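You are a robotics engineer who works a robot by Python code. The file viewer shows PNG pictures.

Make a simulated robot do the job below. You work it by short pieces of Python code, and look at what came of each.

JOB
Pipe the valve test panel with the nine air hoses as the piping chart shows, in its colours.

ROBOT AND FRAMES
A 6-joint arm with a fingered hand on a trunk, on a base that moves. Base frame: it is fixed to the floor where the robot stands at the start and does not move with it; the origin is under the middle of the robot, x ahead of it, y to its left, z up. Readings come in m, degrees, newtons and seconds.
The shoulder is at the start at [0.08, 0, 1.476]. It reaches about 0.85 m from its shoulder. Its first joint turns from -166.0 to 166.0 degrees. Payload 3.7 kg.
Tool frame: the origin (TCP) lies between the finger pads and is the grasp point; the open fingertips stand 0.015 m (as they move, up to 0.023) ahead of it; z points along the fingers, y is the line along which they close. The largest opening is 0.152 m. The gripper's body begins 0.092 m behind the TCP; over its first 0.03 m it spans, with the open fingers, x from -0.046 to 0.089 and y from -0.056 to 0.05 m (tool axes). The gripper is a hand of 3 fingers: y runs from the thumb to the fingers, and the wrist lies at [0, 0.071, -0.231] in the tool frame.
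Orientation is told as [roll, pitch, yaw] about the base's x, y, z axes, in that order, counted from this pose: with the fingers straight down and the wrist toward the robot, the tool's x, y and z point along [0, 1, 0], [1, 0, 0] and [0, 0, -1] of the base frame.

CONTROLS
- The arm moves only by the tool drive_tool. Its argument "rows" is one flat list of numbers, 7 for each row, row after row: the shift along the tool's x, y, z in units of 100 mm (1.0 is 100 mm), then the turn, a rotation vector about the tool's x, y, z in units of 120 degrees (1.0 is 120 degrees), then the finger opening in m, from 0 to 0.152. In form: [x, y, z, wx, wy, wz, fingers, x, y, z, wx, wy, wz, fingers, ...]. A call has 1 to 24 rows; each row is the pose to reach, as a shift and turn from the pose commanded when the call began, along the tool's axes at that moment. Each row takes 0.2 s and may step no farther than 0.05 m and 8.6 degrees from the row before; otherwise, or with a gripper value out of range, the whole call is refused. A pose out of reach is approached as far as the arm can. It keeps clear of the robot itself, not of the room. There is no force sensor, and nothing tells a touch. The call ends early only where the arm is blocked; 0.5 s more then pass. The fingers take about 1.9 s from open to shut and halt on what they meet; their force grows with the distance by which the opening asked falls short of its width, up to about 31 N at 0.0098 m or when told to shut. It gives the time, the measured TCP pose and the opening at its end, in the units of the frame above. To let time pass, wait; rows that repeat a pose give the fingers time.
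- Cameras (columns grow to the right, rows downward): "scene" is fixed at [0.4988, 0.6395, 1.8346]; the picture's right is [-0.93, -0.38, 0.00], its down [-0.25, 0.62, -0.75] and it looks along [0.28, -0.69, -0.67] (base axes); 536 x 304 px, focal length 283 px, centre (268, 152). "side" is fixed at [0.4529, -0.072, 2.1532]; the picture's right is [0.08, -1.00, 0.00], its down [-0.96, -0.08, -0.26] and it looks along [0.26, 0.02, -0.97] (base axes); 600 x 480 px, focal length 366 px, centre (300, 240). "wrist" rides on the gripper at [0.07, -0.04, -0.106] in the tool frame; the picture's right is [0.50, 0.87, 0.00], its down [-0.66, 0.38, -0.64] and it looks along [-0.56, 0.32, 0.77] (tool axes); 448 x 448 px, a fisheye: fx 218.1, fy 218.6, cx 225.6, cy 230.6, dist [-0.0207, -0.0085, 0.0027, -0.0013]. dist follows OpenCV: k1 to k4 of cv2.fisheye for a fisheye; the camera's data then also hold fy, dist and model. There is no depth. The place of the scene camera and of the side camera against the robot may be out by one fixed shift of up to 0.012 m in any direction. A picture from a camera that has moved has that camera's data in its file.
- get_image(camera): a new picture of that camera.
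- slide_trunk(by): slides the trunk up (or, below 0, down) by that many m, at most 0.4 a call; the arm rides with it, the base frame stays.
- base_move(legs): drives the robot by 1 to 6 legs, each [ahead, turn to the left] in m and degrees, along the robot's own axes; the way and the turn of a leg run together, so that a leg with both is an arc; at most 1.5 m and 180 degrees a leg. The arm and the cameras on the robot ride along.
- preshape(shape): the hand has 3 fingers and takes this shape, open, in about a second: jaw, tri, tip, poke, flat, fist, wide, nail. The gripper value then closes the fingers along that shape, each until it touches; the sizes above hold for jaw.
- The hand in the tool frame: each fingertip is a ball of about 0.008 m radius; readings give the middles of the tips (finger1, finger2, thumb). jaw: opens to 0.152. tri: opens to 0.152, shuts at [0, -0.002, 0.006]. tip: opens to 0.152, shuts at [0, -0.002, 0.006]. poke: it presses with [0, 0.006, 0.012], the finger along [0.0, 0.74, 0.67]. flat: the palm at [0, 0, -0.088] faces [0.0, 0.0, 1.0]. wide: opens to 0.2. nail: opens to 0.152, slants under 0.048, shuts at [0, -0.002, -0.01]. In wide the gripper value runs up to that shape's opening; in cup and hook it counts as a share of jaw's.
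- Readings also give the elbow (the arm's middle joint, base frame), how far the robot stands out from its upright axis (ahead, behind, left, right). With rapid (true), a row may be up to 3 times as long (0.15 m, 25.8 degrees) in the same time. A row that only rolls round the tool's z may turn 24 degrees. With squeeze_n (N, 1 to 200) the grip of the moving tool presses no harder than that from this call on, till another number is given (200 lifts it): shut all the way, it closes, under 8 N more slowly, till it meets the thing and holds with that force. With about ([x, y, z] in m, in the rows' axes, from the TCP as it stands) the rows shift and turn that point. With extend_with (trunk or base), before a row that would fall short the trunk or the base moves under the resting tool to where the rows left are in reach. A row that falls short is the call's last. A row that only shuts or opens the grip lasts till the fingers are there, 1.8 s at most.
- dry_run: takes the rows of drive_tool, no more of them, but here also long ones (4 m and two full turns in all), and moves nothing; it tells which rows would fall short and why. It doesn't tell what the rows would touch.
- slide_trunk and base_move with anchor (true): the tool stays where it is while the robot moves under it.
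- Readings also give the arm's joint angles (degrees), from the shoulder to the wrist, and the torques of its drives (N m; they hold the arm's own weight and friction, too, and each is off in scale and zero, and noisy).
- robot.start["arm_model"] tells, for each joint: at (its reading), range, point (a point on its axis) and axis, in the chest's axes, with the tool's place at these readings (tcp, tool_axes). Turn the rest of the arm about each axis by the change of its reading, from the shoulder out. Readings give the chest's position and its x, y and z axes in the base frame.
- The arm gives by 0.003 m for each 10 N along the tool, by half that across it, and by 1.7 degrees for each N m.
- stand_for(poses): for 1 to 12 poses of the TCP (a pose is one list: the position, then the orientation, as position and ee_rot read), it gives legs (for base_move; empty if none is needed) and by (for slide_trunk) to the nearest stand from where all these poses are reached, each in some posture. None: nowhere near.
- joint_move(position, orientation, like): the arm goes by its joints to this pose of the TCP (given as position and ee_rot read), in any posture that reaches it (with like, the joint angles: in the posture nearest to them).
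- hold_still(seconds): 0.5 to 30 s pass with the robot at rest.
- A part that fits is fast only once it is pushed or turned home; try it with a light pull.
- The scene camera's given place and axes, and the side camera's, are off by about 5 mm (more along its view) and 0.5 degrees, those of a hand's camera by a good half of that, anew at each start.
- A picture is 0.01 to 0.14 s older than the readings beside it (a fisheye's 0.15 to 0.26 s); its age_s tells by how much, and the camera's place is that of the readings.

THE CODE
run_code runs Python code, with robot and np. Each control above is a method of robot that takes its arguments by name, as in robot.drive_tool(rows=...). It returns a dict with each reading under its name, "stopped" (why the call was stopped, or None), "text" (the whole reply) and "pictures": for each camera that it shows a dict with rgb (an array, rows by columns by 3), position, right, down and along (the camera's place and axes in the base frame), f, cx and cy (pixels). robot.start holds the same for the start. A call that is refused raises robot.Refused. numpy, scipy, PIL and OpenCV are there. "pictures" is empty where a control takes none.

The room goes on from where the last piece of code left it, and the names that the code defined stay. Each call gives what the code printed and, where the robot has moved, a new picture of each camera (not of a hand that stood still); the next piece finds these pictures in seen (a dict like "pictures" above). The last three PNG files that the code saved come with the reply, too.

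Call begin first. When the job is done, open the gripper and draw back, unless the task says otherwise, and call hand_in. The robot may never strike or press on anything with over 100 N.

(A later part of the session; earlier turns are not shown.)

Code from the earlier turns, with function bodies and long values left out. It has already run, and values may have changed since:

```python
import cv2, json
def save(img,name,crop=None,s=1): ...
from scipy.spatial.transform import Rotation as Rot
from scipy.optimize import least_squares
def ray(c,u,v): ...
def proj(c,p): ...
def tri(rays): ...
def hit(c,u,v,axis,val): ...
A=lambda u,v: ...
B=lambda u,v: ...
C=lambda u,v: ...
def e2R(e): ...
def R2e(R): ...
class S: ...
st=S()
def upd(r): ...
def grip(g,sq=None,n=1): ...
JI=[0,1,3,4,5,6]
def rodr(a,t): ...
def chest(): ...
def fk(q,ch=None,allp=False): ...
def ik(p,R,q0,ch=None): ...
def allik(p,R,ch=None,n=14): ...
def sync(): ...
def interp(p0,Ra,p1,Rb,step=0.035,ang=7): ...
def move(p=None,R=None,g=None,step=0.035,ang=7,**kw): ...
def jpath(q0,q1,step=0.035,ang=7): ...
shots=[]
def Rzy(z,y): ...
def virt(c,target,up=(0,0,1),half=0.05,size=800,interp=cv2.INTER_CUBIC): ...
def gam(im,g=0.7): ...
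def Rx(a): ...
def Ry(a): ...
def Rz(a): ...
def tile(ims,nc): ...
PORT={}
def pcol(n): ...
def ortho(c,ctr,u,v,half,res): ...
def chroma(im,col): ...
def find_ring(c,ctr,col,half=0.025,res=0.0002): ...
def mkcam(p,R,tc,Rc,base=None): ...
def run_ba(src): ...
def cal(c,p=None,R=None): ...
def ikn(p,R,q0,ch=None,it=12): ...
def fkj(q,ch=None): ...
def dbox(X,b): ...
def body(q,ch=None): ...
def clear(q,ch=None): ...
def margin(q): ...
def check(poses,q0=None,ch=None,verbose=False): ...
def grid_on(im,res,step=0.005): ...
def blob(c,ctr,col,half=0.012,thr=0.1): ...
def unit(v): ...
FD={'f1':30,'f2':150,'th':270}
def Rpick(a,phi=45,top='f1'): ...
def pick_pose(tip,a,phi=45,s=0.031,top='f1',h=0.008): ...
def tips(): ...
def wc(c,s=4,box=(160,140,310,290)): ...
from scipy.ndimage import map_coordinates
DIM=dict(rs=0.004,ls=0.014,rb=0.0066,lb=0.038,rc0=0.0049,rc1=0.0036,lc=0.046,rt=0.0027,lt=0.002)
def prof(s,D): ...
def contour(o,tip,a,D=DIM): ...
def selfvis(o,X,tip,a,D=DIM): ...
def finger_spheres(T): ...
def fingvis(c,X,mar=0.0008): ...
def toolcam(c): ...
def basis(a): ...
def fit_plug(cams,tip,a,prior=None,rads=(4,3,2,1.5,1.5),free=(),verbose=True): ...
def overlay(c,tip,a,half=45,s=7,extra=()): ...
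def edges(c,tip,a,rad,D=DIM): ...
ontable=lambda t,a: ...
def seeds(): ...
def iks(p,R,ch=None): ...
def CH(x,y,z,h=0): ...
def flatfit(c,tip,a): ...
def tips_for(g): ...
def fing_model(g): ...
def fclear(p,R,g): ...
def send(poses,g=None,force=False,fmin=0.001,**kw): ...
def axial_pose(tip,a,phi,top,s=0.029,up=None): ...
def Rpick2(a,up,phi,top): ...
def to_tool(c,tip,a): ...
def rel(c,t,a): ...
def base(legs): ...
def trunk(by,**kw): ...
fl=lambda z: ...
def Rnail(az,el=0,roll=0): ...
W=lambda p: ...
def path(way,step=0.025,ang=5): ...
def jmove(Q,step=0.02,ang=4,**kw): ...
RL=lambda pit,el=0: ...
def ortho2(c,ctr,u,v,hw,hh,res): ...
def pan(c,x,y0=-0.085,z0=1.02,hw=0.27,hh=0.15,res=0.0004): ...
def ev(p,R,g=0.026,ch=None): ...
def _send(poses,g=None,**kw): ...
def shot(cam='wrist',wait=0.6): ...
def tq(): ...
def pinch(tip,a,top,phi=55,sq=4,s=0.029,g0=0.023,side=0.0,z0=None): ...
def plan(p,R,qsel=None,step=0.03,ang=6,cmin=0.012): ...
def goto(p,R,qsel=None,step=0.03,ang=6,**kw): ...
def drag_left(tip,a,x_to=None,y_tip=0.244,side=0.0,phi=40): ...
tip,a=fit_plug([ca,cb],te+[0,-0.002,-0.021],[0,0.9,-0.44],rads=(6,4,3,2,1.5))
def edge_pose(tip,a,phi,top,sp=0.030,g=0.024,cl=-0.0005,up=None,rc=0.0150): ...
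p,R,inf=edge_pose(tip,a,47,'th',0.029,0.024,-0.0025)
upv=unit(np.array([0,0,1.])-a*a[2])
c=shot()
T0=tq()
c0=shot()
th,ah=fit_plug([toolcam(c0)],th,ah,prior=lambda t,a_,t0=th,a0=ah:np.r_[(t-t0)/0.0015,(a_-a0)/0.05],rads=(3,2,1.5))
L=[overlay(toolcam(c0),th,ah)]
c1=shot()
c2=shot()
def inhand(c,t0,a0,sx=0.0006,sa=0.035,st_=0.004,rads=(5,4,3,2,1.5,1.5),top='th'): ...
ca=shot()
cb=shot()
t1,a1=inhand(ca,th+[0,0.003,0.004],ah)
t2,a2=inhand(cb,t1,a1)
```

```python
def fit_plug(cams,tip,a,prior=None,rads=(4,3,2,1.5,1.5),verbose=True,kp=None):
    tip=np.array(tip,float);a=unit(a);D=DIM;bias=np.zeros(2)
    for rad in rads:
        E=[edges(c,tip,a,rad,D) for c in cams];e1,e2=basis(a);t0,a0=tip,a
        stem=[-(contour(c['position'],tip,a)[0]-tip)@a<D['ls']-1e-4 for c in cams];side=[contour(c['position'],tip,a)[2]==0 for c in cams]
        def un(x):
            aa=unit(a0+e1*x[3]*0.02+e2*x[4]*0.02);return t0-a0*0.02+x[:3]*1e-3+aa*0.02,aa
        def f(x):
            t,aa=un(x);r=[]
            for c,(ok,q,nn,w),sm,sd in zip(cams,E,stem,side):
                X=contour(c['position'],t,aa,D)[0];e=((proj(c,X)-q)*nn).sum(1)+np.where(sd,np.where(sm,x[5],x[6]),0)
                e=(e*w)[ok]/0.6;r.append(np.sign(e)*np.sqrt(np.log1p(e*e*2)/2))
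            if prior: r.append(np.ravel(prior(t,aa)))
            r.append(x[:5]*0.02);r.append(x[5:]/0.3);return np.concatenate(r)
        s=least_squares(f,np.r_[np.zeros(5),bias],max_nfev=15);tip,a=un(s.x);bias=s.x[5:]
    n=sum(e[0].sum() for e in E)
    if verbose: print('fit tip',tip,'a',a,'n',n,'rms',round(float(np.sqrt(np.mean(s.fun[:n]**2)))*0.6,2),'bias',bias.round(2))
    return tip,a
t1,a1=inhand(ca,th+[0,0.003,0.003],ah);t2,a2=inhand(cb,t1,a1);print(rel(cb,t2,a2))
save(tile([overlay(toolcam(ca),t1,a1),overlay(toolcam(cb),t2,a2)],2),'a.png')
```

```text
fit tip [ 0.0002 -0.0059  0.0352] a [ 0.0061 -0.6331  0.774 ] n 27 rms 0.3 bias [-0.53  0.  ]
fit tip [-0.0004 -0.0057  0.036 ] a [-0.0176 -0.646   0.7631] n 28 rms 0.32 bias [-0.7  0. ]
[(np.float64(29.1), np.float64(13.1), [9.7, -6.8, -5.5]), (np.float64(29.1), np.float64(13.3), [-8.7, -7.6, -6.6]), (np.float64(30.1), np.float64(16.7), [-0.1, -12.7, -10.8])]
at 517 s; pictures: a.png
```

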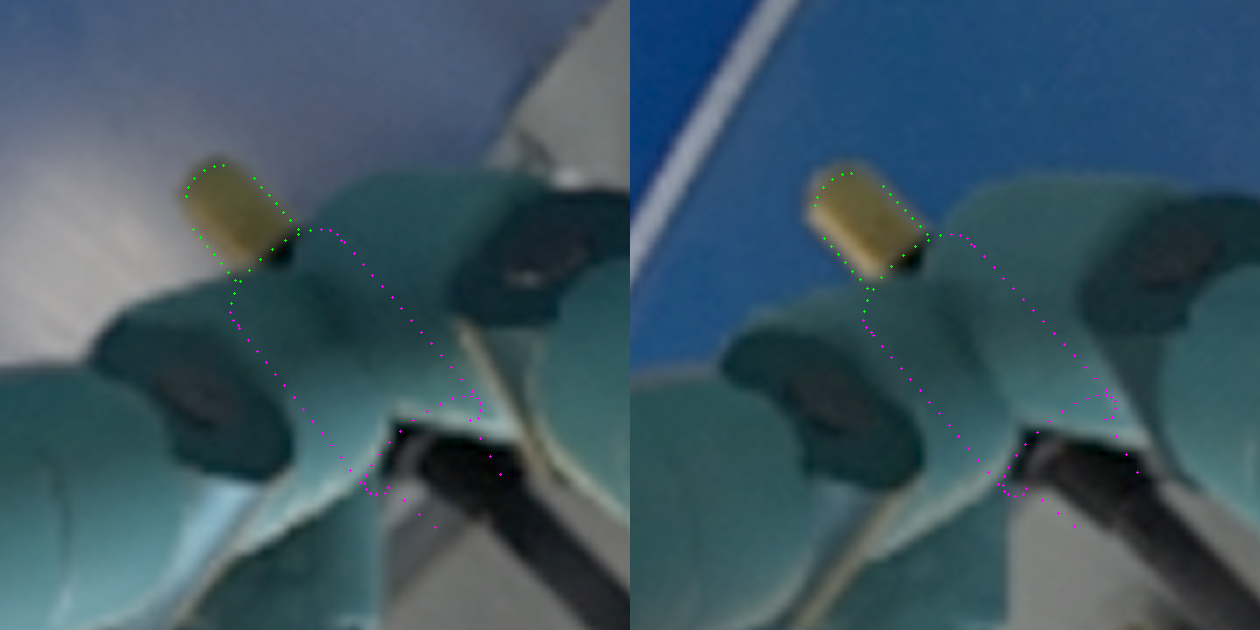

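```python
def Rins(at_,rho,ref):
    """tool orientation with the plug (at_, tool frame) along +x; ref (tool frame) points up for rho 0; rho>0 leans ref to the right"""
    at_=unit(at_);u=unit(ref-at_*(ref@at_));M=np.stack([at_,np.cross(u,at_),u],1)
    return Rx(rho)@M.T
th,ah=(t1+t2)/2,unit(a1+a2);REF=np.array([0,-1.,0])
for n in ('V1B','V4B'):
  for rho in (-60,-40,-20,0,20,40,60,90,120):
    R=Rins(ah,rho,REF);p=PORT[n]+[0.014,0,0]-R@th
    print(n,rho,ev(p,R),fclear(p,R,0.008))
```

```text
V1B -60 [([-16, 15, 0, 78, -82, -16, -159], 0.058, 'cCLA'), ([-16, 15, 0, 78, 98, 16, 21], 0.058, 'cCLA')] (0.0046320562666247855, 'cV1B')
V1B -40 [([-12, 14, 0, 86, -54, -16, -167], 0.058, 'cCLB'), ([-12, 14, 0, 86, 126, 16, 13], 0.058, 'cCLB')] (0.003864180693263544, 'cV1B')
V1B -20 [([-7, 13, 0, 91, 150, 16, 8], 0.059, 'cSWA')] (0.005623962548291657, 'low')
V1B 0 [] (0.005623962548291657, 'low')
V1B 20 [] (0.005623962548291657, 'low')
V1B 40 [([10, 13, 0, 88, -140, 14, 1], 0.064, 'sol')] (0.0038821858283188716, 'cV1B')
V1B 60 [([13, 14, 0, 80, 72, -13, 168], 0.057, 'cV3A'), ([13, 14, 0, 80, -108, 13, -12], 0.057, 'cV3A')] (0.004581650995808156, 'cV1B')
V1B 90 [([16, 17, 0, 64, 121, -18, 148], 0.002, 'table'), ([16, 17, 0, 64, -59, 18, -32], 0.002, 'table')] (-0.0003306781091279125, 'cV2A')
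V1B 120 [([14, 22, 0, 41, 152, -29, 145], -0.049, 'table'), ([14, 22, 0, 41, -28, 29, -35], -0.049, 'table')] (0.004632056266624789, 'cV1B')
V4B -60 [([30, 23, 0, 66, -87, 29, -154], 0.058, 'cGAA'), ([30, 23, 0, 66, 93, -29, 26], 0.058, 'cGAA')] (0.004632056266624792, 'cV4B')
V4B -40 [([32, 24, 0, 70, -96, 32, -123], 0.058, 'cGAB'), ([32, 24, 0, 70, 84, -32, 57], 0.058, 'cGAB')] (0.0038641806932635386, 'cV4B')
V4B -20 [([36, 28, 0, 68, 82, -36, 79], 0.059, 'cGAB'), ([36, 28, 0, 68, -98, 36, -101], 0.059, 'cGAB')] (0.005623962548291657, 'low')
V4B 0 [([40, 33, 0, 61, 86, -39, 95], 0.058, 'cGAB'), ([40, 33, 0, 61, -94, 39, -85], 0.058, 'cGAB')] (0.005623962548291657, 'low')
V4B 20 [([43, 40, 0, 47, 94, -42, 105], 0.051, 'pins'), ([43, 40, 0, 47, -86, 42, -76], 0.051, 'pins')] (0.005623962548291657, 'low')
V4B 40 [] (0.003882185828318851, 'cV4B')
V4B 60 [] (0.004581650995808151, 'cV4B')
V4B 90 [] (-0.01473837971542851, 'pins')
V4B 120 [] (-0.02076991991027987, 'pins')
at 517 s; pictures: none, as the robot has not moved
```

```python
Ri=Rins(ah,-15,REF)
def tip_pose(tipw,R,t=None): return np.array(tipw,float)-R@(th if t is None else t)
way=[([0.68,0.10,1.05],Rz(70)@Rins(ah,0,REF)),([0.68,0.03,1.2],Rz(55)@Ry(-15)@Rins(ah,0,REF)),([0.69,0.0,1.27],Rz(45)@Ry(-20)@Rins(ah,-10,REF)),([0.70,-0.15,1.2],Rz(25)@Ry(-10)@Ri),([0.72,-0.28,1.07],Rz(5)@Ri),(tip_pose(PORT['V4B']+[-0.04,0,0],Ri),Ri)]
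for k in range(1,7): print(check(path(way[:k])))
```

```text
{'ok': np.True_, 'margin': np.float64(21.1), 'clear': (np.float64(0.076), 'cAIR'), 'jstep': np.float64(7.5), 'q': array([ 17.3,  18.5,   0. , 104.6,  88.3, -87. , 122.9])}
{'ok': np.True_, 'margin': np.float64(21.1), 'clear': (np.float64(0.076), 'cAIR'), 'jstep': np.float64(7.5), 'q': array([ 29.3,  22.7,   0. , 121.5,  93.9, -73.9, 142.6])}
{'ok': np.True_, 'margin': np.float64(15.2), 'clear': (np.float64(0.076), 'cAIR'), 'jstep': np.float64(7.5), 'q': array([ 31.1,  26. ,   0. , 131.8,  84.4, -65.7, 146.2])}
{'ok': np.True_, 'margin': np.float64(15.2), 'clear': (np.float64(0.076), 'cAIR'), 'jstep': np.float64(7.5), 'q': array([ 44.2,  23.1,   0. , 126.4,  76.5, -70.3, 134.6])}
{'ok': np.True_, 'margin': np.float64(15.2), 'clear': (np.float64(0.076), 'cAIR'), 'jstep': np.float64(7.5), 'q': array([ 47.4,  19.3,   0. , 107.2,  65.1, -59.9, 118. ])}
{'ok': np.True_, 'margin': np.float64(15.2), 'clear': (np.float64(0.076), 'cAIR'), 'jstep': np.float64(7.5), 'q': array([ 41.4,  21. ,   0. ,  80.2,  77.7, -41.8,  91.3])}
at 517 s; pictures: none, as the robot has not moved
```

```python
send(path(way,0.018,4));c=shot(wait=1.5);print(st.r['grip_width'],tips())
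def circ(n,r=0.0095,dx=0,k=40):
    t=np.linspace(0,2*np.pi,k,endpoint=False);return PORT[n]+np.stack([t*0+dx,r*np.cos(t),r*np.sin(t)],1)
def w2t(c,X): return (X-c['p'])@c['R']
save(overlay(toolcam(c),th,ah,half=70,s=6,extra=[w2t(c,circ(n,r)) for n in('V4B','V4A') for r in(0.0095,0.0043)]),'a.png')
```

```text
t 531.4 p [ 0.7767 -0.2987  0.9626] dp(mm) [-0.8 -0.8 -0.2] da [ 0.2  0.1 -0.1] q [ 41.3  21.    0.   80.1  77.6 -41.8  91.5] w 0.0001
0.0001 [[9.8, 6.3, 8.3], [-8.6, 5.5, 7.2], [0.0, 1.0, 2.3]]
at 533 s; pictures: scene, wrist, side, a.png
```

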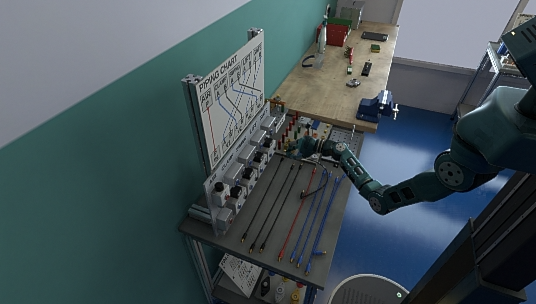

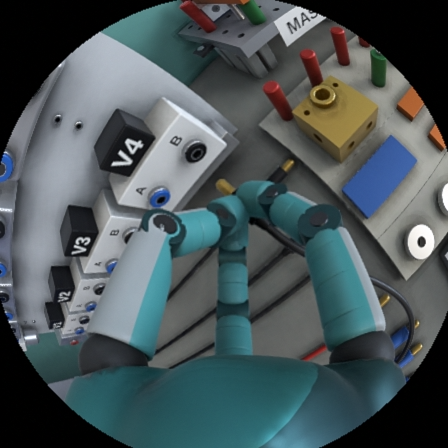

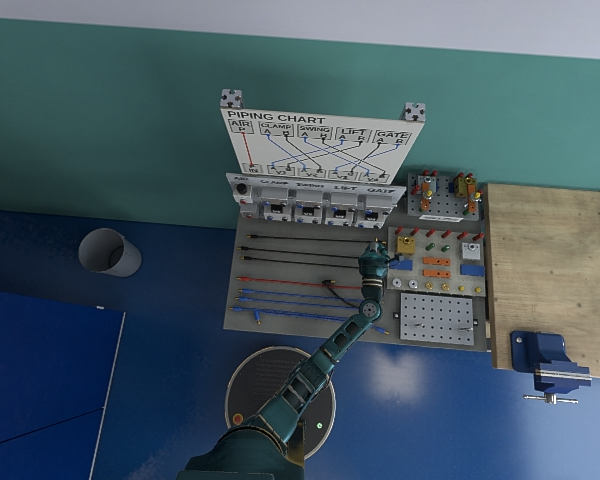

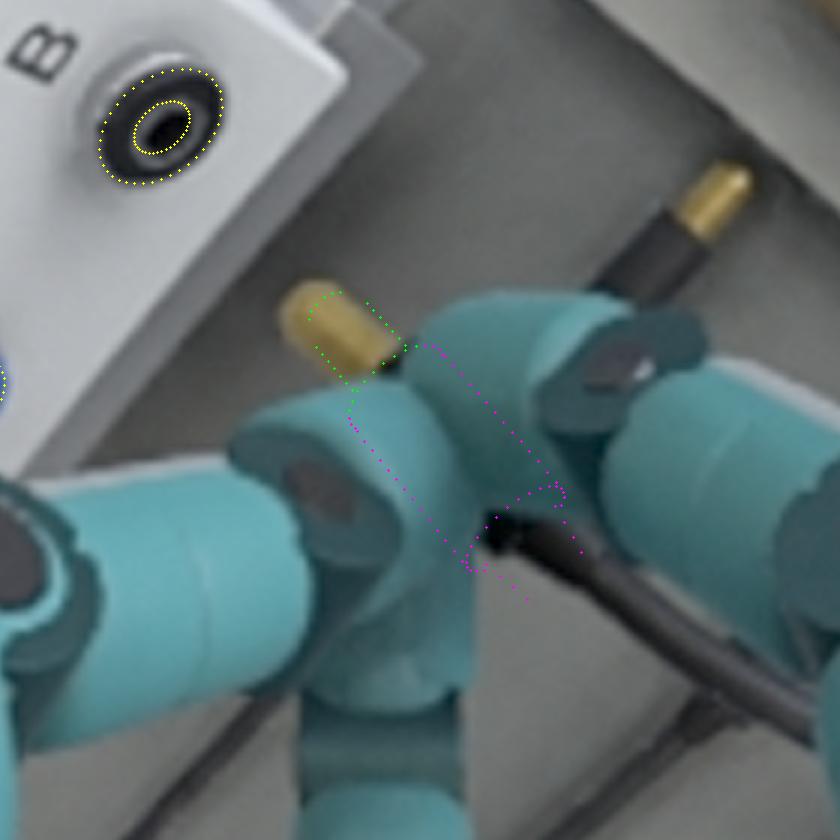

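```python
def teal(px):
    s=px.sum(-1)+24;return ((px[...,1]-px[...,0])/s>0.045)&((px[...,2]-px[...,1])/s<0.06)
def edges(c,tip,a,rad,D=DIM):
    o=c['position'];X,T,tag=contour(o,tip,a,D);vis=selfvis(o,X,tip,a,D)
    if 'tips' in c and c.get('cam')=='wrist': vis&=fingvis(c,X,-0.0045)
    s=-(X-tip)@a
    uv=proj(c,X);tt=proj(c,X+T*1e-4)-uv;tt/=np.linalg.norm(tt,axis=1)[:,None];nn=np.stack([-tt[:,1],tt[:,0]],1)
    ctr=proj(c,tip-np.where(tag==1,0.003,s)[:,None]*a);sg=np.sign(((uv-ctr)*nn).sum(1));sg[sg==0]=1;nn=nn*sg[:,None]
    ax=proj(c,tip)-proj(c,tip-a*0.004);vis&=~((tag==1)&((uv-proj(c,tip))@ax<0))
    k=np.arange(-rad-1,rad+1.01,0.25);im=c.setdefault('_g',(c['rgb']/255.)**0.7*255)
    samp=lambda I,Q:np.stack([map_coordinates(I[...,j],[Q[...,1],Q[...,0]],order=1,mode='nearest') for j in range(3)],-1)
    pr=0
    for w in(-0.7,0,0.7): pr=pr+samp(im,uv[:,None,:]+nn[:,None,:]*k[None,:,None]+w*tt[:,None,:])/3
    dd=pr[:,8:]-pr[:,:-8];lum=dd.mean(-1,keepdims=True);G=np.sqrt(((dd-lum)**2).sum(-1)*4+lum[...,0]**2*0.6);kk=k[4:-4]
    ye=(0.5*(pr[...,0]+pr[...,1])-pr[...,2])/(pr.mean(-1)+40)*150;ye=np.clip(ye,-3,45)
    stem=(s<D['ls']-1e-4);G[stem]=np.maximum(ye[:,:-8]-ye[:,8:],0)[stem]*1.3
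    Gw=G*np.exp(-0.5*(kk/(rad*0.9))**2);j=Gw.argmax(1);off=np.zeros(len(X));stg=np.zeros(len(X))
    for i in range(len(X)):
        lo,hi=max(0,j[i]-5),min(len(kk),j[i]+6);g=G[i,lo:hi];w=np.maximum(g-0.7*g.max(),0);off[i]=(w@kk[lo:hi])/max(w.sum(),1e-9);stg[i]=g.max()
    q=uv+nn*off[:,None];raw=c.setdefault('_f',c['rgb'].astype(float))
    tin=teal(samp(raw,q-nn*1.5));tout=teal(samp(raw,q+nn*1.8))
    behind=fingvis(c,X,0.001) if c.get('cam')=='wrist' else np.ones(len(X),bool)
    ok=vis&(stg>9)&~tin&(~tout|behind)
    c['_ok']=(ok,q)
    return ok,q,nn,np.minimum(stg/30,1)*np.where(tag==3,0.6,1)
def contour(o,tip,a,D=DIM):
    v=o-(tip-a*0.02);e1=v-a*(v@a);dist=np.linalg.norm(e1);e1/=dist;e2=np.cross(a,e1)
    s=np.r_[np.linspace(0.003,D['ls']-0.001,9),np.linspace(D['ls']+0.001,D['lb']-0.001,14),np.linspace(D['lb']+0.001,D['lc']-0.0005,7)];r=prof(s,D);cs=r/dist
    Pn=[tip-s[:,None]*a+r[:,None]*(cs[:,None]*e1+sg*np.sqrt(1-cs*cs)[:,None]*e2) for sg in(1,-1)];T=[np.tile(a,(2*len(s),1))];tag=[np.zeros(2*len(s))]
    for k,(s_,r_,n) in enumerate(((0,D['rt'],14),(D['ls'],D['rb'],28),(D['lb'],D['rb'],28))):
        t=((np.arange(n)+.5)*2*np.pi/n)[:,None];Pn.append(tip-a*s_+r_*(np.cos(t)*e1+np.sin(t)*e2));T.append(-np.sin(t)*e1+np.cos(t)*e2);tag.append(np.full(n,k+1))
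    return np.vstack(Pn),np.vstack(T),np.concatenate(tag)
DIM.update(rt=0.003,lt=0.0015)
OV={}
def overlay(c,tip,a,half=45,s=7,extra=(),ctr=None):
    ctr=proj(c,tip-a*0.02) if ctr is None else ctr;x0,y0=int(ctr[0])-half,int(ctr[1])-half
    M=np.array([[s,0,-x0*s+(s-1)/2],[0,s,-y0*s+(s-1)/2]],float);im=gam(cv2.warpAffine(c['rgb'],M,(2*half*s,2*half*s),flags=cv2.INTER_CUBIC));OV['M']=M
    X,T,tag=contour(c['position'],tip,a);v=selfvis(c['position'],X,tip,a);ok=edges(c,tip,a,1.5)[0]
    for p,vv,ff in zip(proj(c,X),v,ok):
        if vv: q=M@np.r_[p,1];cv2.circle(im,(int(round(q[0])),int(round(q[1]))),1,(0,255,0) if ff else (255,0,255),-1)
    for X in extra:
        for p in np.atleast_2d(proj(c,X)): q=M@np.r_[p,1];cv2.circle(im,(int(round(q[0])),int(round(q[1]))),1,(255,255,0),-1)
    return im
def rot_about(t,a,axis,deg,s=0.029):
    Rr=Rot.from_rotvec(unit(axis)*np.radians(deg)).as_matrix();a2=Rr@a;return t-a*s+a2*s,a2
t0,a0=rot_about(th,ah,[1,0,0],11)
th,ah=inhand(c,t0,a0);print(rel(c,th,ah))
save(overlay(toolcam(c),th,ah,half=50,s=8),'a.png')
```

```text
fit tip [ 0.0005 -0.0095  0.0327] a [ 0.0049 -0.8282  0.5604] n 32 rms 0.23 bias [-0.14 -0.02]
[(np.float64(26.7), np.float64(14.8), [9.4, -6.3, -9.4]), (np.float64(26.8), np.float64(15.6), [-9.0, -7.2, -10.5]), (np.float64(25.8), np.float64(19.3), [-0.4, -10.8, -16.0])]
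at 533 s; pictures: a.png
```

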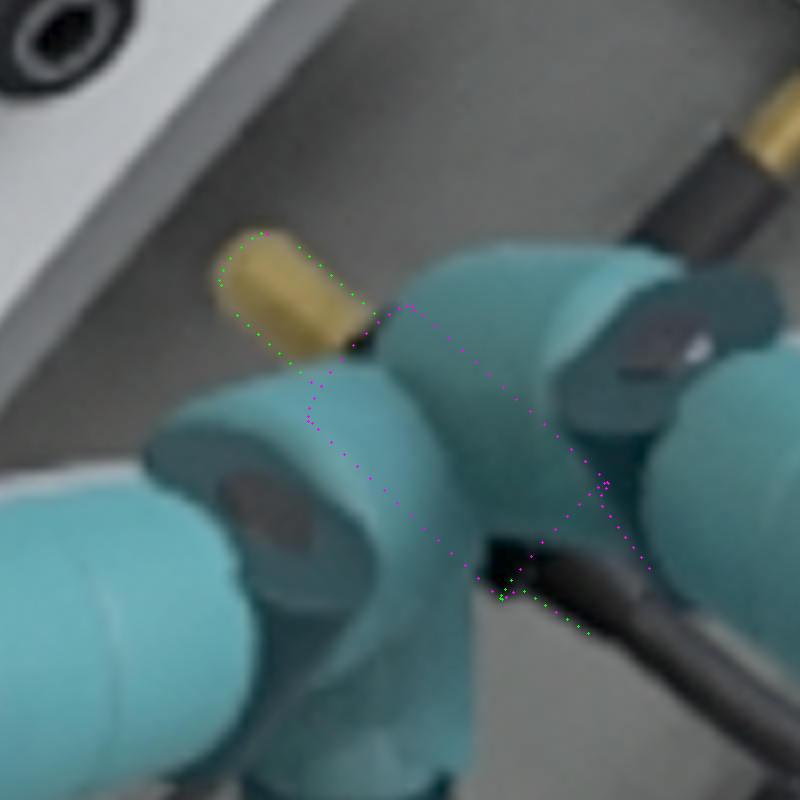

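```python
def find_port(c,n,half=0.0125,res=0.0002,show=False):
    ctr=PORT[n];im=ortho(c,ctr,[0,-1,0],[0,0,-1],half,res);col=pcol(n)
    k=int(0.0085/res);a=np.arange(-k,k+1)*res;rr=np.hypot(*np.meshgrid(a,a))
    if col=='k':
        ch=np.minimum(im.astype(np.float32).mean(-1),90)/255;T=np.exp(-0.5*((rr-0.005)/0.0008)**2)+0.35*np.clip((rr-0.0043)/0.0016+.5,0,1)
    else: ch=chroma(im,col);T=np.clip((rr-0.0043)/0.0016+.5,0,1)
    f=im.astype(float);bad=(teal(f)|(chroma(im,'y')>0.09)&(col!='r')|((f[...,1]-f[...,2])/(f.sum(-1)+24)>0.06));bad=cv2.dilate(bad.astype(np.uint8),np.ones((9,9),np.uint8));V=(1-bad).astype(np.float32)
    M=(rr<0.0076).astype(np.float32);T=(T*M).astype(np.float32);F=lambda A_,K_:cv2.filter2D(A_.astype(np.float32),-1,K_,borderType=cv2.BORDER_CONSTANT)
    N=F(V,M)+1e-6;sx=F(ch*V,M);sxx=F(ch*ch*V,M);s_t=F(V,T);stt=F(V,T*T);sxt=F(ch*V,T)
    ncc=(sxt-sx*s_t/N)/np.sqrt(np.maximum(sxx-sx*sx/N,1e-6)*np.maximum(stt-s_t*s_t/N,1e-6));ncc[N<0.5*M.sum()]=0
    ncc[:k]=0;ncc[-k:]=0;ncc[:,:k]=0;ncc[:,-k:]=0;j,i=np.unravel_index(ncc.argmax(),ncc.shape);m=len(ch)
    return np.array([0,-(i-(m-1)/2)*res,-(j-(m-1)/2)*res]),float(ncc[j,i]),float(N[j,i]/M.sum())
def ports_seen(c,mind=0.5,smin=0.6):
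    out={}
    for n in PORT:
        d=PORT[n]-c['position'];uv=proj(c,PORT[n])
        if np.hypot(uv[0]-225,uv[1]-228)>210 or uv[1]>345 or d[0]/np.linalg.norm(d)<mind or np.linalg.norm(d)>0.24: continue
        o,s,v=find_port(c,n)
        if s>smin and v>0.6: out[n]=(o,s,v)
    return out
print({n:((o*1000).round(1).tolist(),round(s,2)) for n,(o,s,v) in ports_seen(c).items()})
def view(c,n,t=None,a=None,half=50,s=7):
    t=th if t is None else t;a=ah if a is None else a
    return overlay(toolcam(c),t,a,half=half,s=s,extra=[w2t(c,circ(n,r)) for r in(0.0095,0.0043)],ctr=(228,196))
Ri=Rins(ah,-15,REF);move(tip_pose(PORT['V4B']+[-0.012,0,0],Ri),Ri,step=0.012,ang=4);c=shot(wait=1)
th,ah=inhand(c,th,ah,rads=(3,2,1.5));L=[view(c,'V4B')]
Ri=Rins(ah,-15,REF);move(tip_pose(PORT['V4B']+[-0.004,0,0],Ri),Ri,step=0.004,ang=2);c=shot(wait=1)
print({n:((o*1000).round(1).tolist(),round(s,2)) for n,(o,s,v) in ports_seen(c).items()})
th,ah=inhand(c,th,ah,rads=(2,1.5));print('tip-port',((c['p']+c['R']@th-PORT['V4B'])*1000).round(1),c['R']@ah);L.append(view(c,'V4B'))
save(tile(L,2),'a.png')
```

```text
{'V4A': ([0.0, 1.0, -0.4], 0.79), 'V4B': ([0.0, 0.2, -1.6], 0.87)}
t 536.7 p [ 0.8101 -0.2977  0.9655] dp(mm) [-0.3 -0.7 -0.7] da [-0.1  0.1  0.1] q [ 34.7  30.7   0.   77.2  43.7 -44.8 121.8] w 0.0001
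fit tip [ 0.0009 -0.0101  0.0318] a [ 0.0147 -0.849   0.5282] n 34 rms 0.21 bias [-0.21  0.03]
t 539.5 p [ 0.8185 -0.2963  0.9656] dp(mm) [-0.7  0.9 -0.5] da [-0.1 -0.  -0.1] q [ 33.9  33.5   0.   73.7  41.4 -45.7 124.1] w 0.0001
{}
fit tip [ 0.0009 -0.0103  0.0319] a [ 0.0166 -0.8492  0.5278] n 30 rms 0.24 bias [-0.24  0.02]
tip-port [-4.2  0.4 -0.2] [ 1.     -0.0025  0.0011]
at 541 s; pictures: scene, wrist, side, a.png
```

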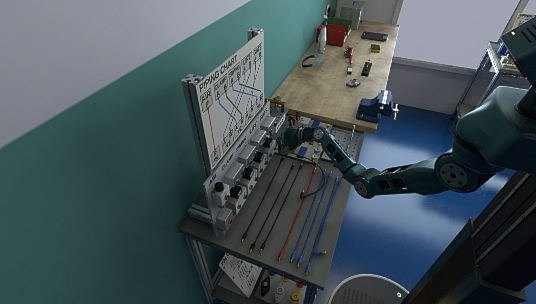

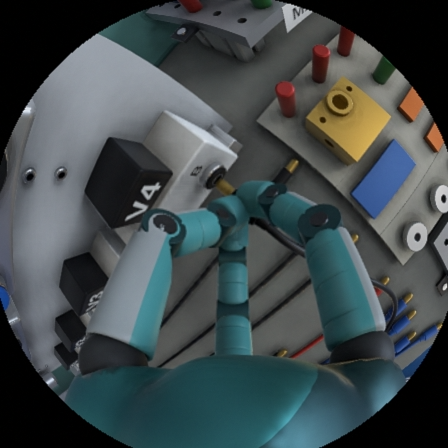

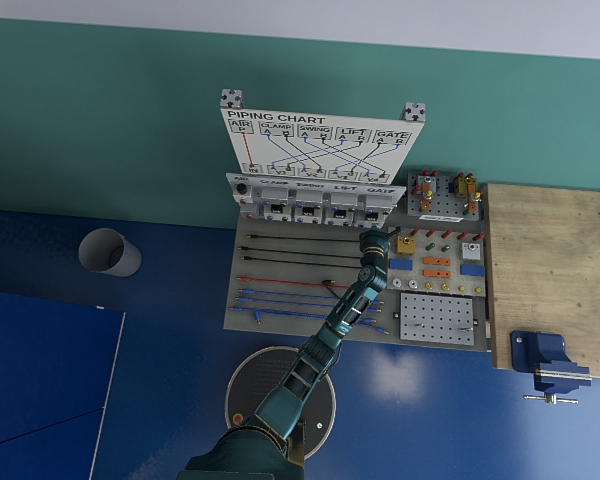

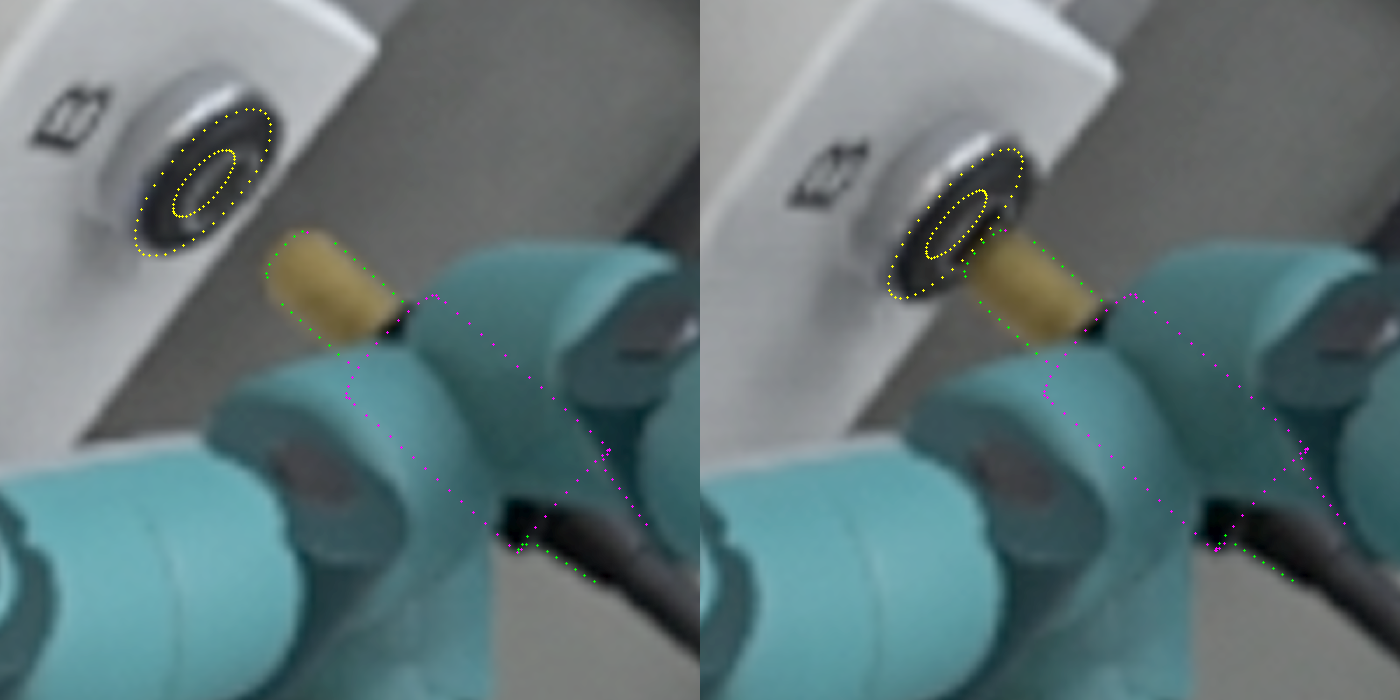

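```python
st.alpha=0;L=[];T0=tq();p0=st.cp.copy()
for dx in (0.002,0.004,0.006,0.008):
    move(p0+[dx,0,0],quiet=True,force=True);c=shot();print(dx,((st.p-st.cp)*1000).round(1),(tq()-T0).round(1),tips());L.append(view(c,'V4B',half=40,s=6))
save(tile(L,4),'a.png')
```

```text
0.002 [ 0.2  0.9 -0.2] [-0.1 -0.2  0.1  0.   0.   0.   0. ] [[9.8, 6.3, 8.3], [-8.6, 5.5, 7.2], [0.0, 1.0, 2.3]]
0.004 [ 0.2 -0.7  0.4] [-0.9  0.   0.   0.   0.3 -0.1  0.1] [[9.8, 6.3, 8.3], [-8.6, 5.5, 7.2], [0.0, 3.3, 2.8]]
0.006 [-0.2 -0.1  0. ] [-1.4  0.6 -0.   0.1  0.5 -0.   0.1] [[9.8, 6.3, 8.3], [-8.6, 5.5, 7.2], [0.0, 3.3, 2.8]]
0.008 [-1.7  0.2  0.7] [-1.8  1.1 -0.   0.3  0.6  0.2  0.1] [[9.8, 6.3, 8.3], [-8.6, 5.5, 7.2], [0.0, 3.3, 2.8]]
at 549 s; pictures: scene, wrist, side, a.png
```

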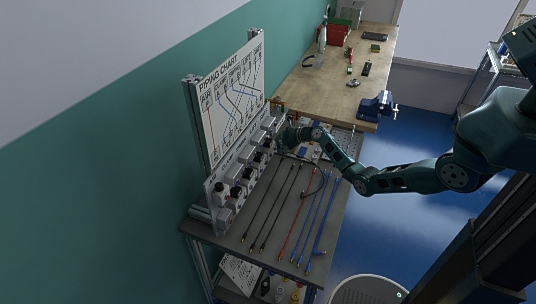

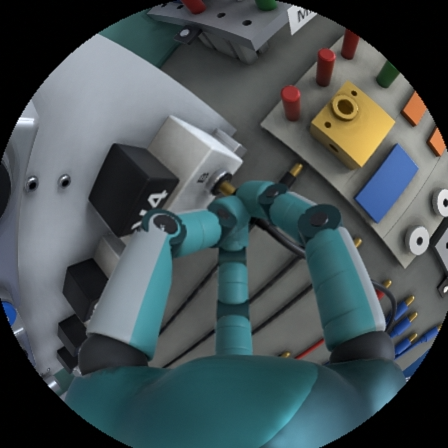

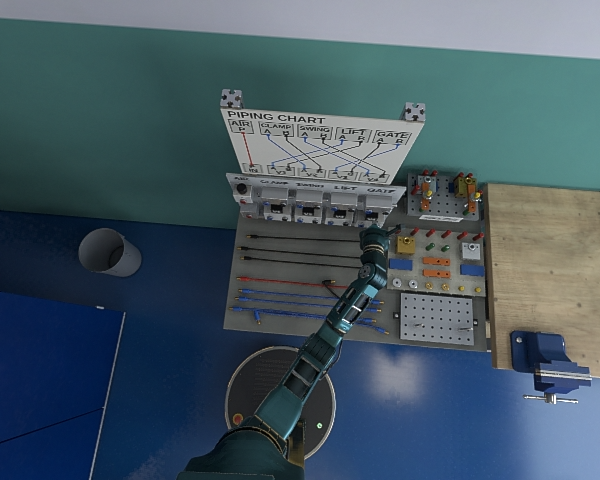

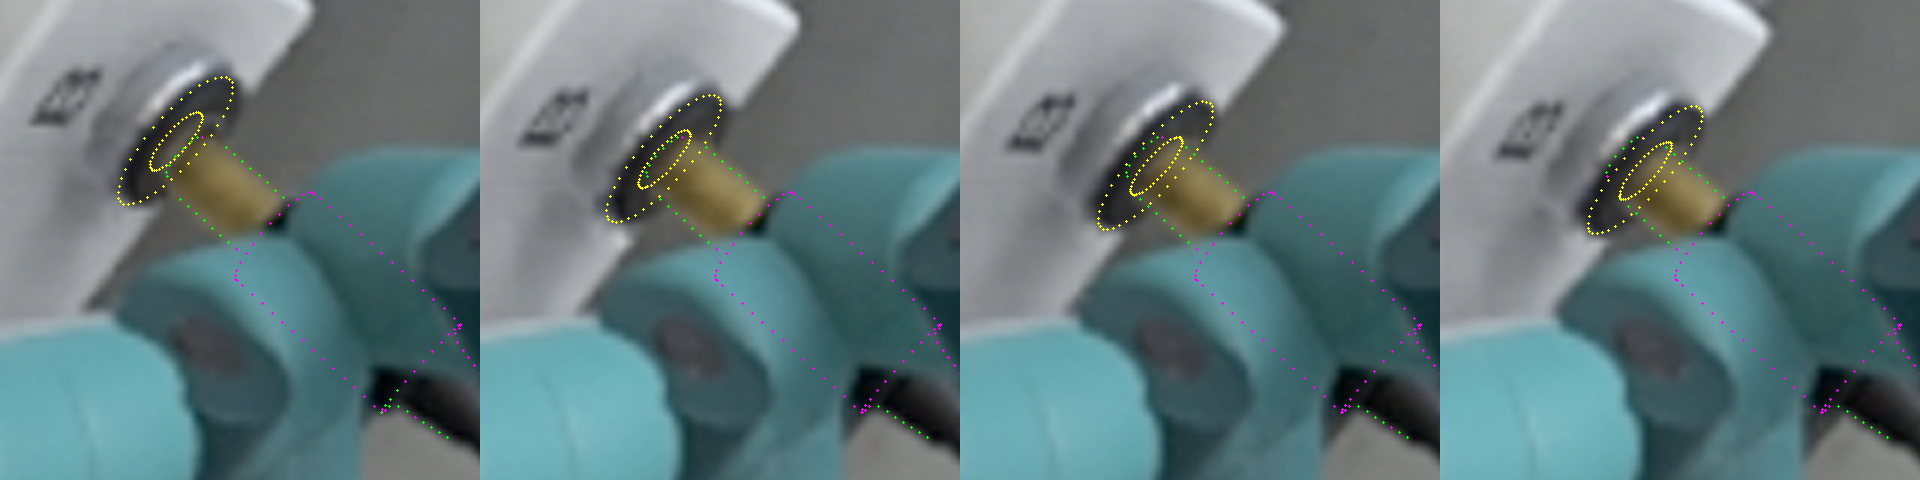

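```python
def force(T0,pt=None):
    p,R,J=fkj(st.q);d=(tq()-T0)[JI];pt=p if pt is None else pt
    Jv=J[:3]+np.cross(J[3:].T,pt-p).T;w=np.array([1,.7,1,2,2,2.])
    return -np.linalg.lstsq(Jv.T*w[:,None],d*w,rcond=None)[0]
print(force(T0).round(1))
def zoom(c,ctr=(226,188),half=24,s=10): return gam(cv2.resize(c['rgb'][ctr[1]-half:ctr[1]+half,ctr[0]-half:ctr[0]+half],None,fx=s,fy=s,interpolation=cv2.INTER_CUBIC))
save(tile([zoom(x) for x in shots[-4:]],4),'a.png')
print(fclear(st.cp,st.cR,0.0),clear(st.q))
```

```text
[-3.9 -1.1 -0.2]
(0.007273134533331801, 'low') (np.float64(0.03208793591561707), 'cGAA')
at 549 s; pictures: a.png
```

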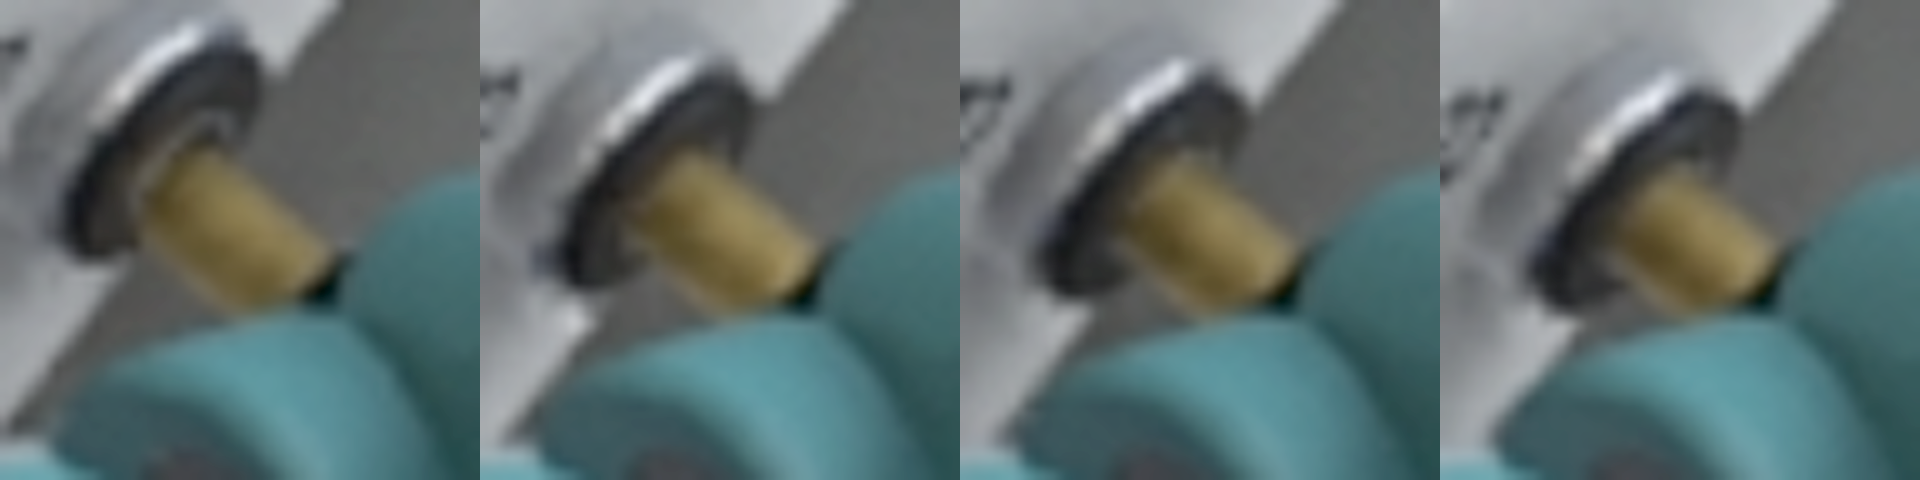

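```python
L=[]
for dx in (0.010,0.012,0.014,0.016,0.018,0.020):
    move(p0+[dx,0,0],quiet=True,force=True);c=shot();F=force(T0);print(dx,((st.p-st.cp)*1000).round(1),F.round(1),tips());L.append(zoom(c,(236,198),36,8))
    if np.linalg.norm(F)>22: break
save(tile(L,3),'a.png')
```

```text
0.01 [-0.9 -0.4  0.9] [-3.2 -1.3 -0.1] [[9.8, 6.3, 8.3], [-8.6, 5.5, 7.2], [0.0, 3.3, 2.8]]
0.012 [-2.6  0.  -0.2] [-4.3 -1.5 -0. ] [[9.8, 6.3, 8.3], [-8.6, 5.5, 7.2], [0.0, 3.3, 2.8]]
0.014 [-3.9 -1.1 -0.1] [-7.2 -1.4 -0. ] [[9.8, 6.3, 8.3], [-8.6, 5.5, 7.2], [0.0, 3.3, 2.8]]
0.016 [-5.   0.6  0. ] [-9.9 -0.7 -0.4] [[9.8, 6.3, 8.3], [-8.6, 5.5, 7.2], [0.0, 3.3, 2.8]]
0.018 [-1.8 -0.4 -0.5] [-4.2 -0.8 -0.3] [[9.0, 4.9, 7.8], [-9.5, 4.8, 7.5], [0.0, 3.3, 2.8]]
0.02 [-1.2 -0.2 -1. ] [-6.9 -0.3 -0. ] [[9.0, 4.9, 7.8], [-9.5, 4.8, 7.5], [0.0, 3.3, 2.8]]
at 560 s; pictures: scene, wrist, side, a.png
```

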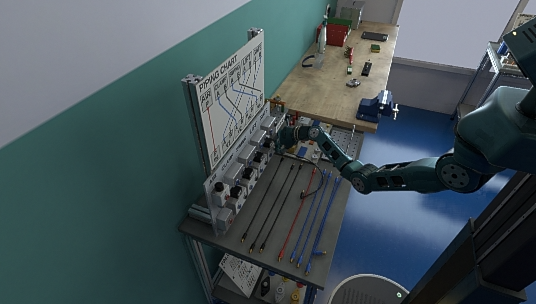

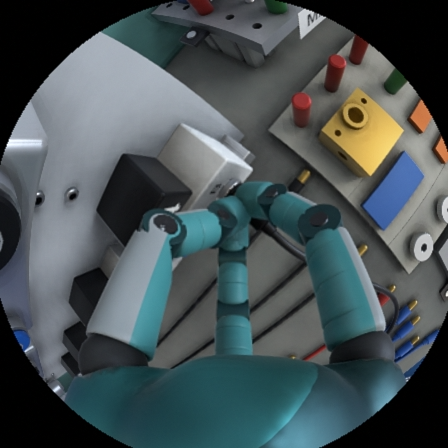

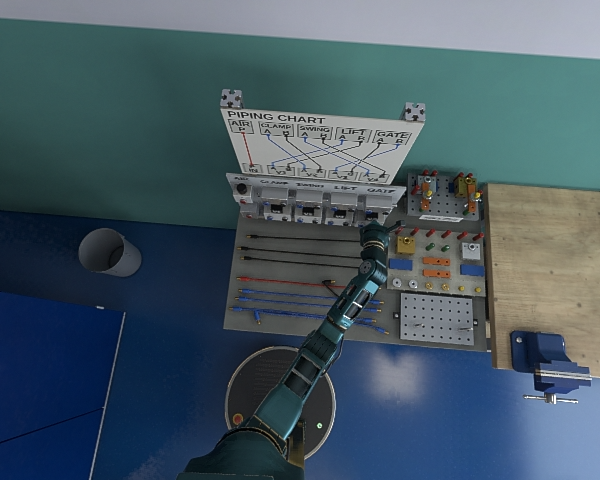

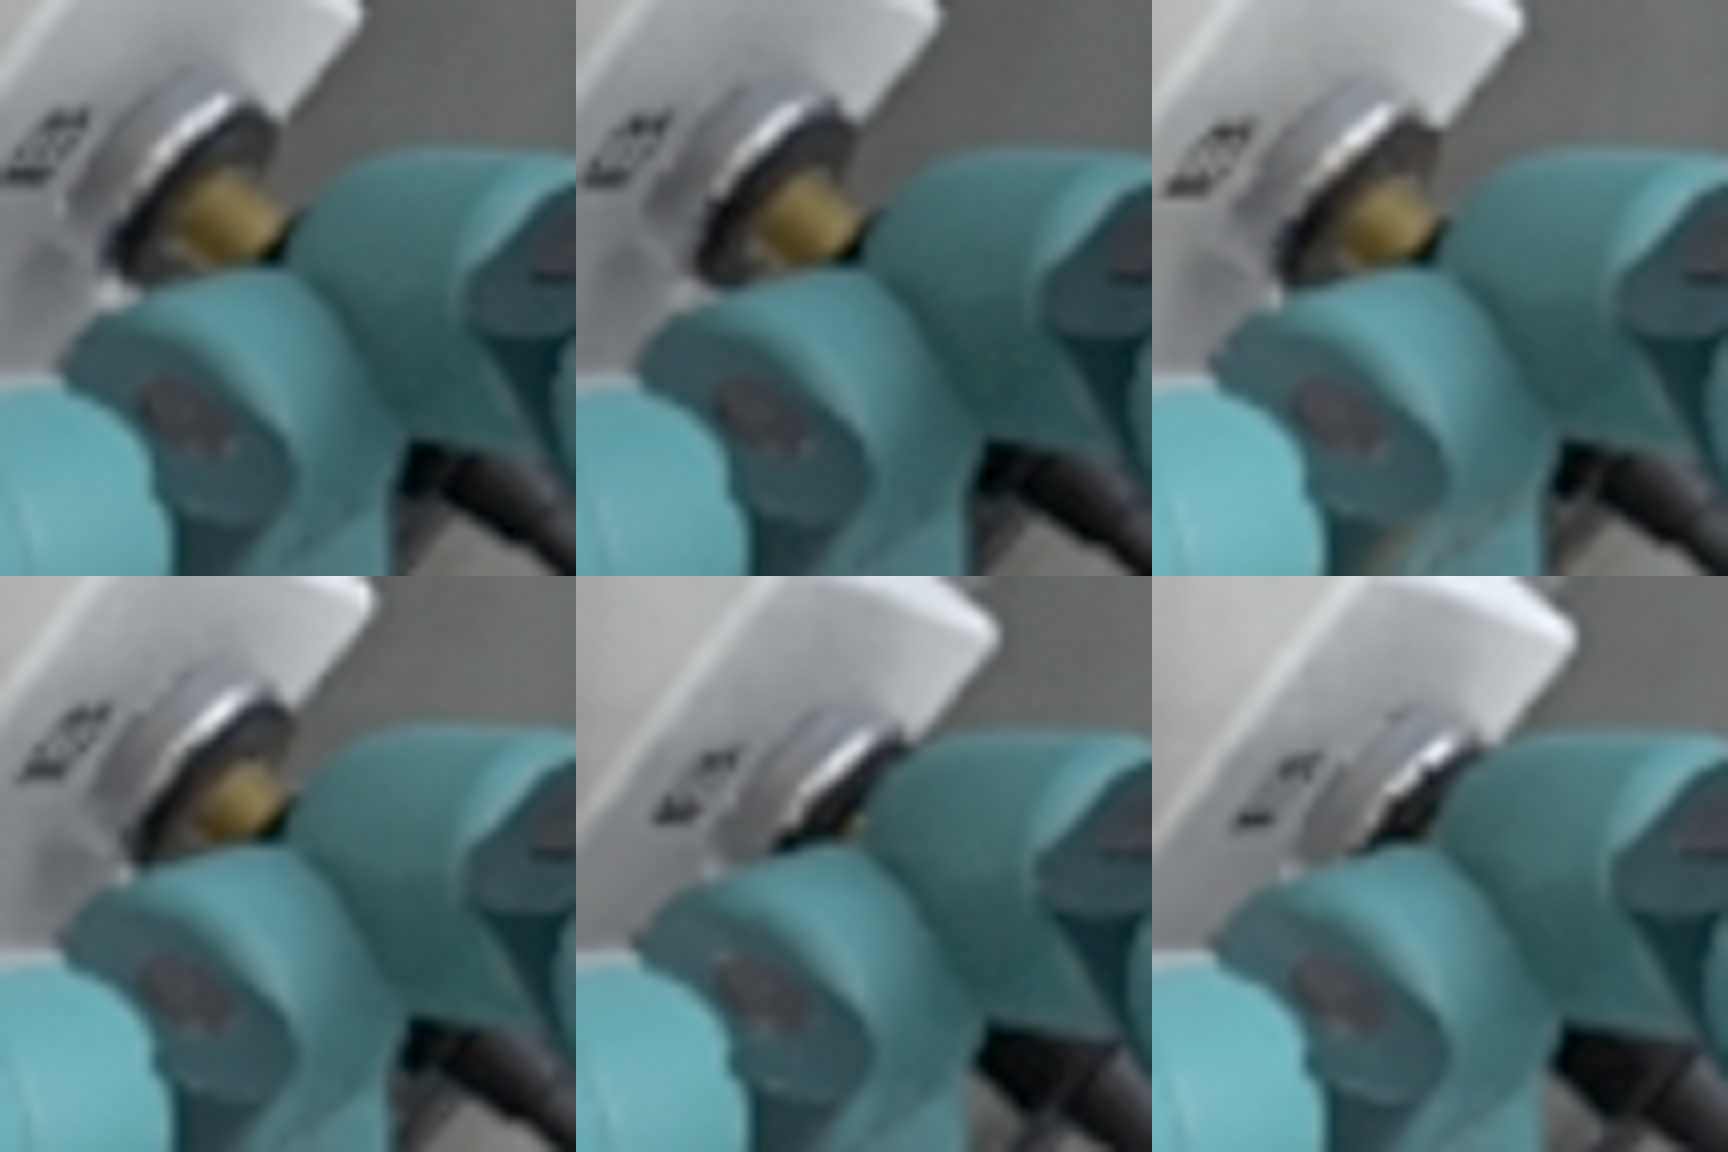

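```python
move(st.cp+[-0.003,0,0],quiet=True,force=True)
grip(0.035,n=4);st.alpha=0.3
move(st.cp+[-0.012,0,0.012],force=True);c=shot()
def seatfit(cams,n,d0=0.010):
    return fit_plug(cams,PORT[n]+[d0,0,0],[1,0,0],prior=lambda t,a:np.r_[(t-PORT[n])[1:]/0.0008,a[1:]/0.05],rads=(5,3,2,1.5))
t,a=seatfit([c],'V4B')
save(tile([overlay(c,t,a,extra=[circ('V4B')]),zoom(c,(226,196),45,7)],2),'a.png')
```

```text
t 565.1 p [ 0.8184 -0.2964  0.9766] dp(mm) [-5.6  0.5 -1.4] da [0.1 0.1 0. ] q [ 33.7  34.2   0.   74.7  40.1 -47.1 125.9] w 0.037
fit tip [ 0.858  -0.3032  0.9451] a [ 0.9995 -0.0261 -0.0204] n 78 rms 0.2 bias [-0.17 -0.17]
at 566 s; pictures: scene, wrist, side, a.png
```

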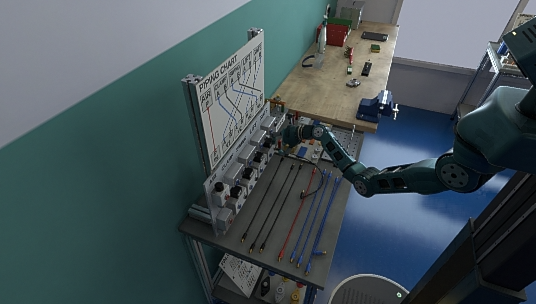

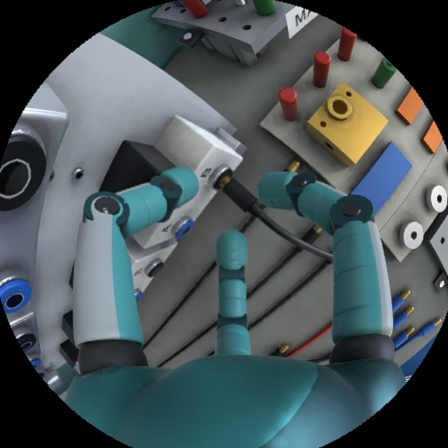

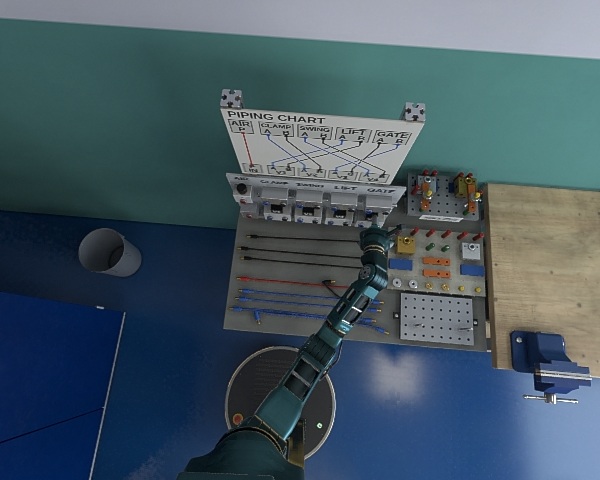

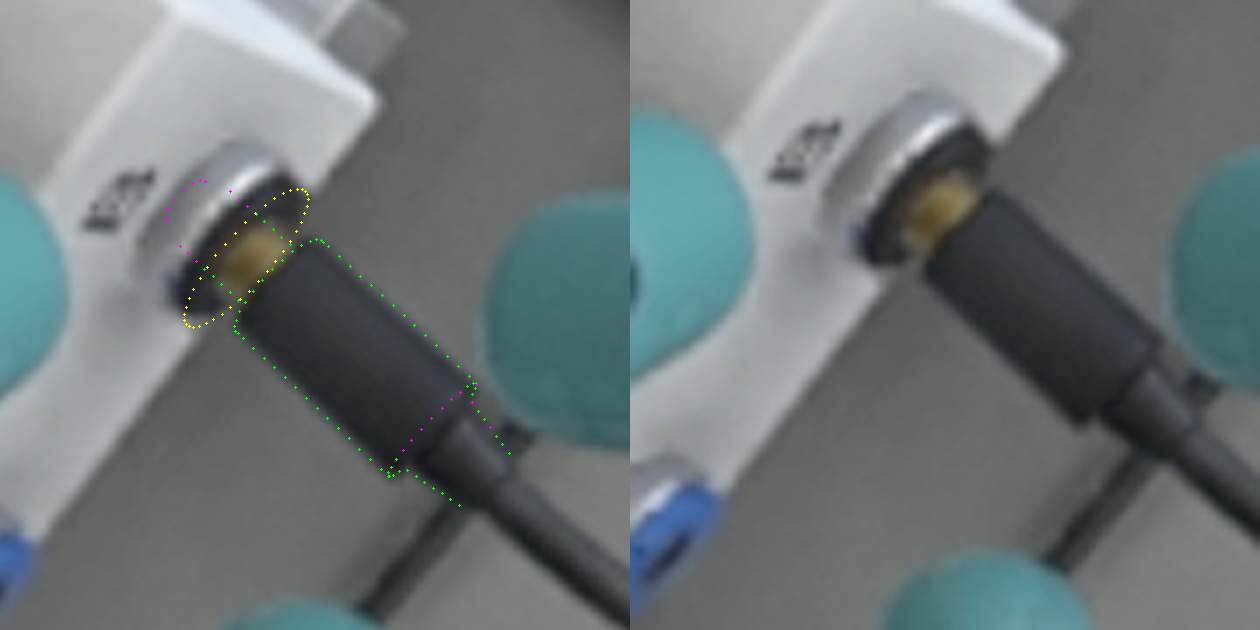

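```python
print(st.p-st.cp);sync()
def Rax(phi,rho,top='th'): return Rx(rho)@Rpick2([1,0,0],[0,0,1],phi,top)
def ax_pose(tipw,R,s=0.028): return np.array(tipw)-[s,0,0]-0.0055*R[:,2]
R=Rax(65,-15);tw=PORT['V4B']+[0.0082,0,0];p=ax_pose(tw,R)
print(ev(p,R),fclear(p,R,0.03),fclear(p+[0.006,0,0],R,0.013))
grip(0.03,n=3)
move(p+[-0.006,0,0.008],R,step=0.01,ang=4);move(p,step=0.004);c=shot()
t,a=seatfit([c],'V4B',0.008);th,ah=to_tool(c,t,a);print(th,ah,rel(c,th,ah));L=[overlay(toolcam(c),th,ah)]
st.alpha=0;T0=tq()
grip(0.0,sq=30);c=shot();print(st.r['grip_width'],tips(),force(T0).round(1));L.append(overlay(toolcam(c),th,ah))
save(tile(L,2),'a.png')
```

```text
[-0.0003  0.0017  0.0004]
[([41, 31, 0, 47, -60, 51, -134], 0.063, 'kit'), ([41, 31, 0, 47, 120, -51, 46], 0.063, 'kit')] (0.006365436563786119, 'cV4B') (-0.00018193648644310861, 'cV4B')
t 569.2 p [ 0.8204 -0.3041  0.9549] dp(mm) [ 2.6 -1.9 -0.5] da [-0.1 -0.1 -0.1] q [ 41.3  29.9   0.   51.  117.7 -50.3  49. ] w 0.0283
t 570.1 p [ 0.8254 -0.3035  0.9465] dp(mm) [ 1.6 -1.3 -0.9] da [-0. -0. -0.] q [ 40.7  31.6   0.   46.2 120.1 -51.3  45.2] w 0.0283
fit tip [ 0.8582 -0.3035  0.9445] a [ 0.9992 -0.0195 -0.0354] n 67 rms 0.35 bias [-0.02 -0.21]
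[-0.     -0.0118  0.0315] [ 0.009  -0.3869  0.9221] [(np.float64(32.1), np.float64(23.6), [20.6, 10.7, 4.3]), (np.float64(32.3), np.float64(23.0), [-20.3, 9.9, 4.4]), (np.float64(19.7), np.float64(20.5), [0.4, -18.9, -7.9])]
0.0092 [[9.5, 5.4, 4.8], [-12.9, 7.5, 5.3], [0.2, -11.9, 6.3]] [ 1.  -0.1  3.2]
at 573 s; pictures: scene, wrist, side, a.png
```

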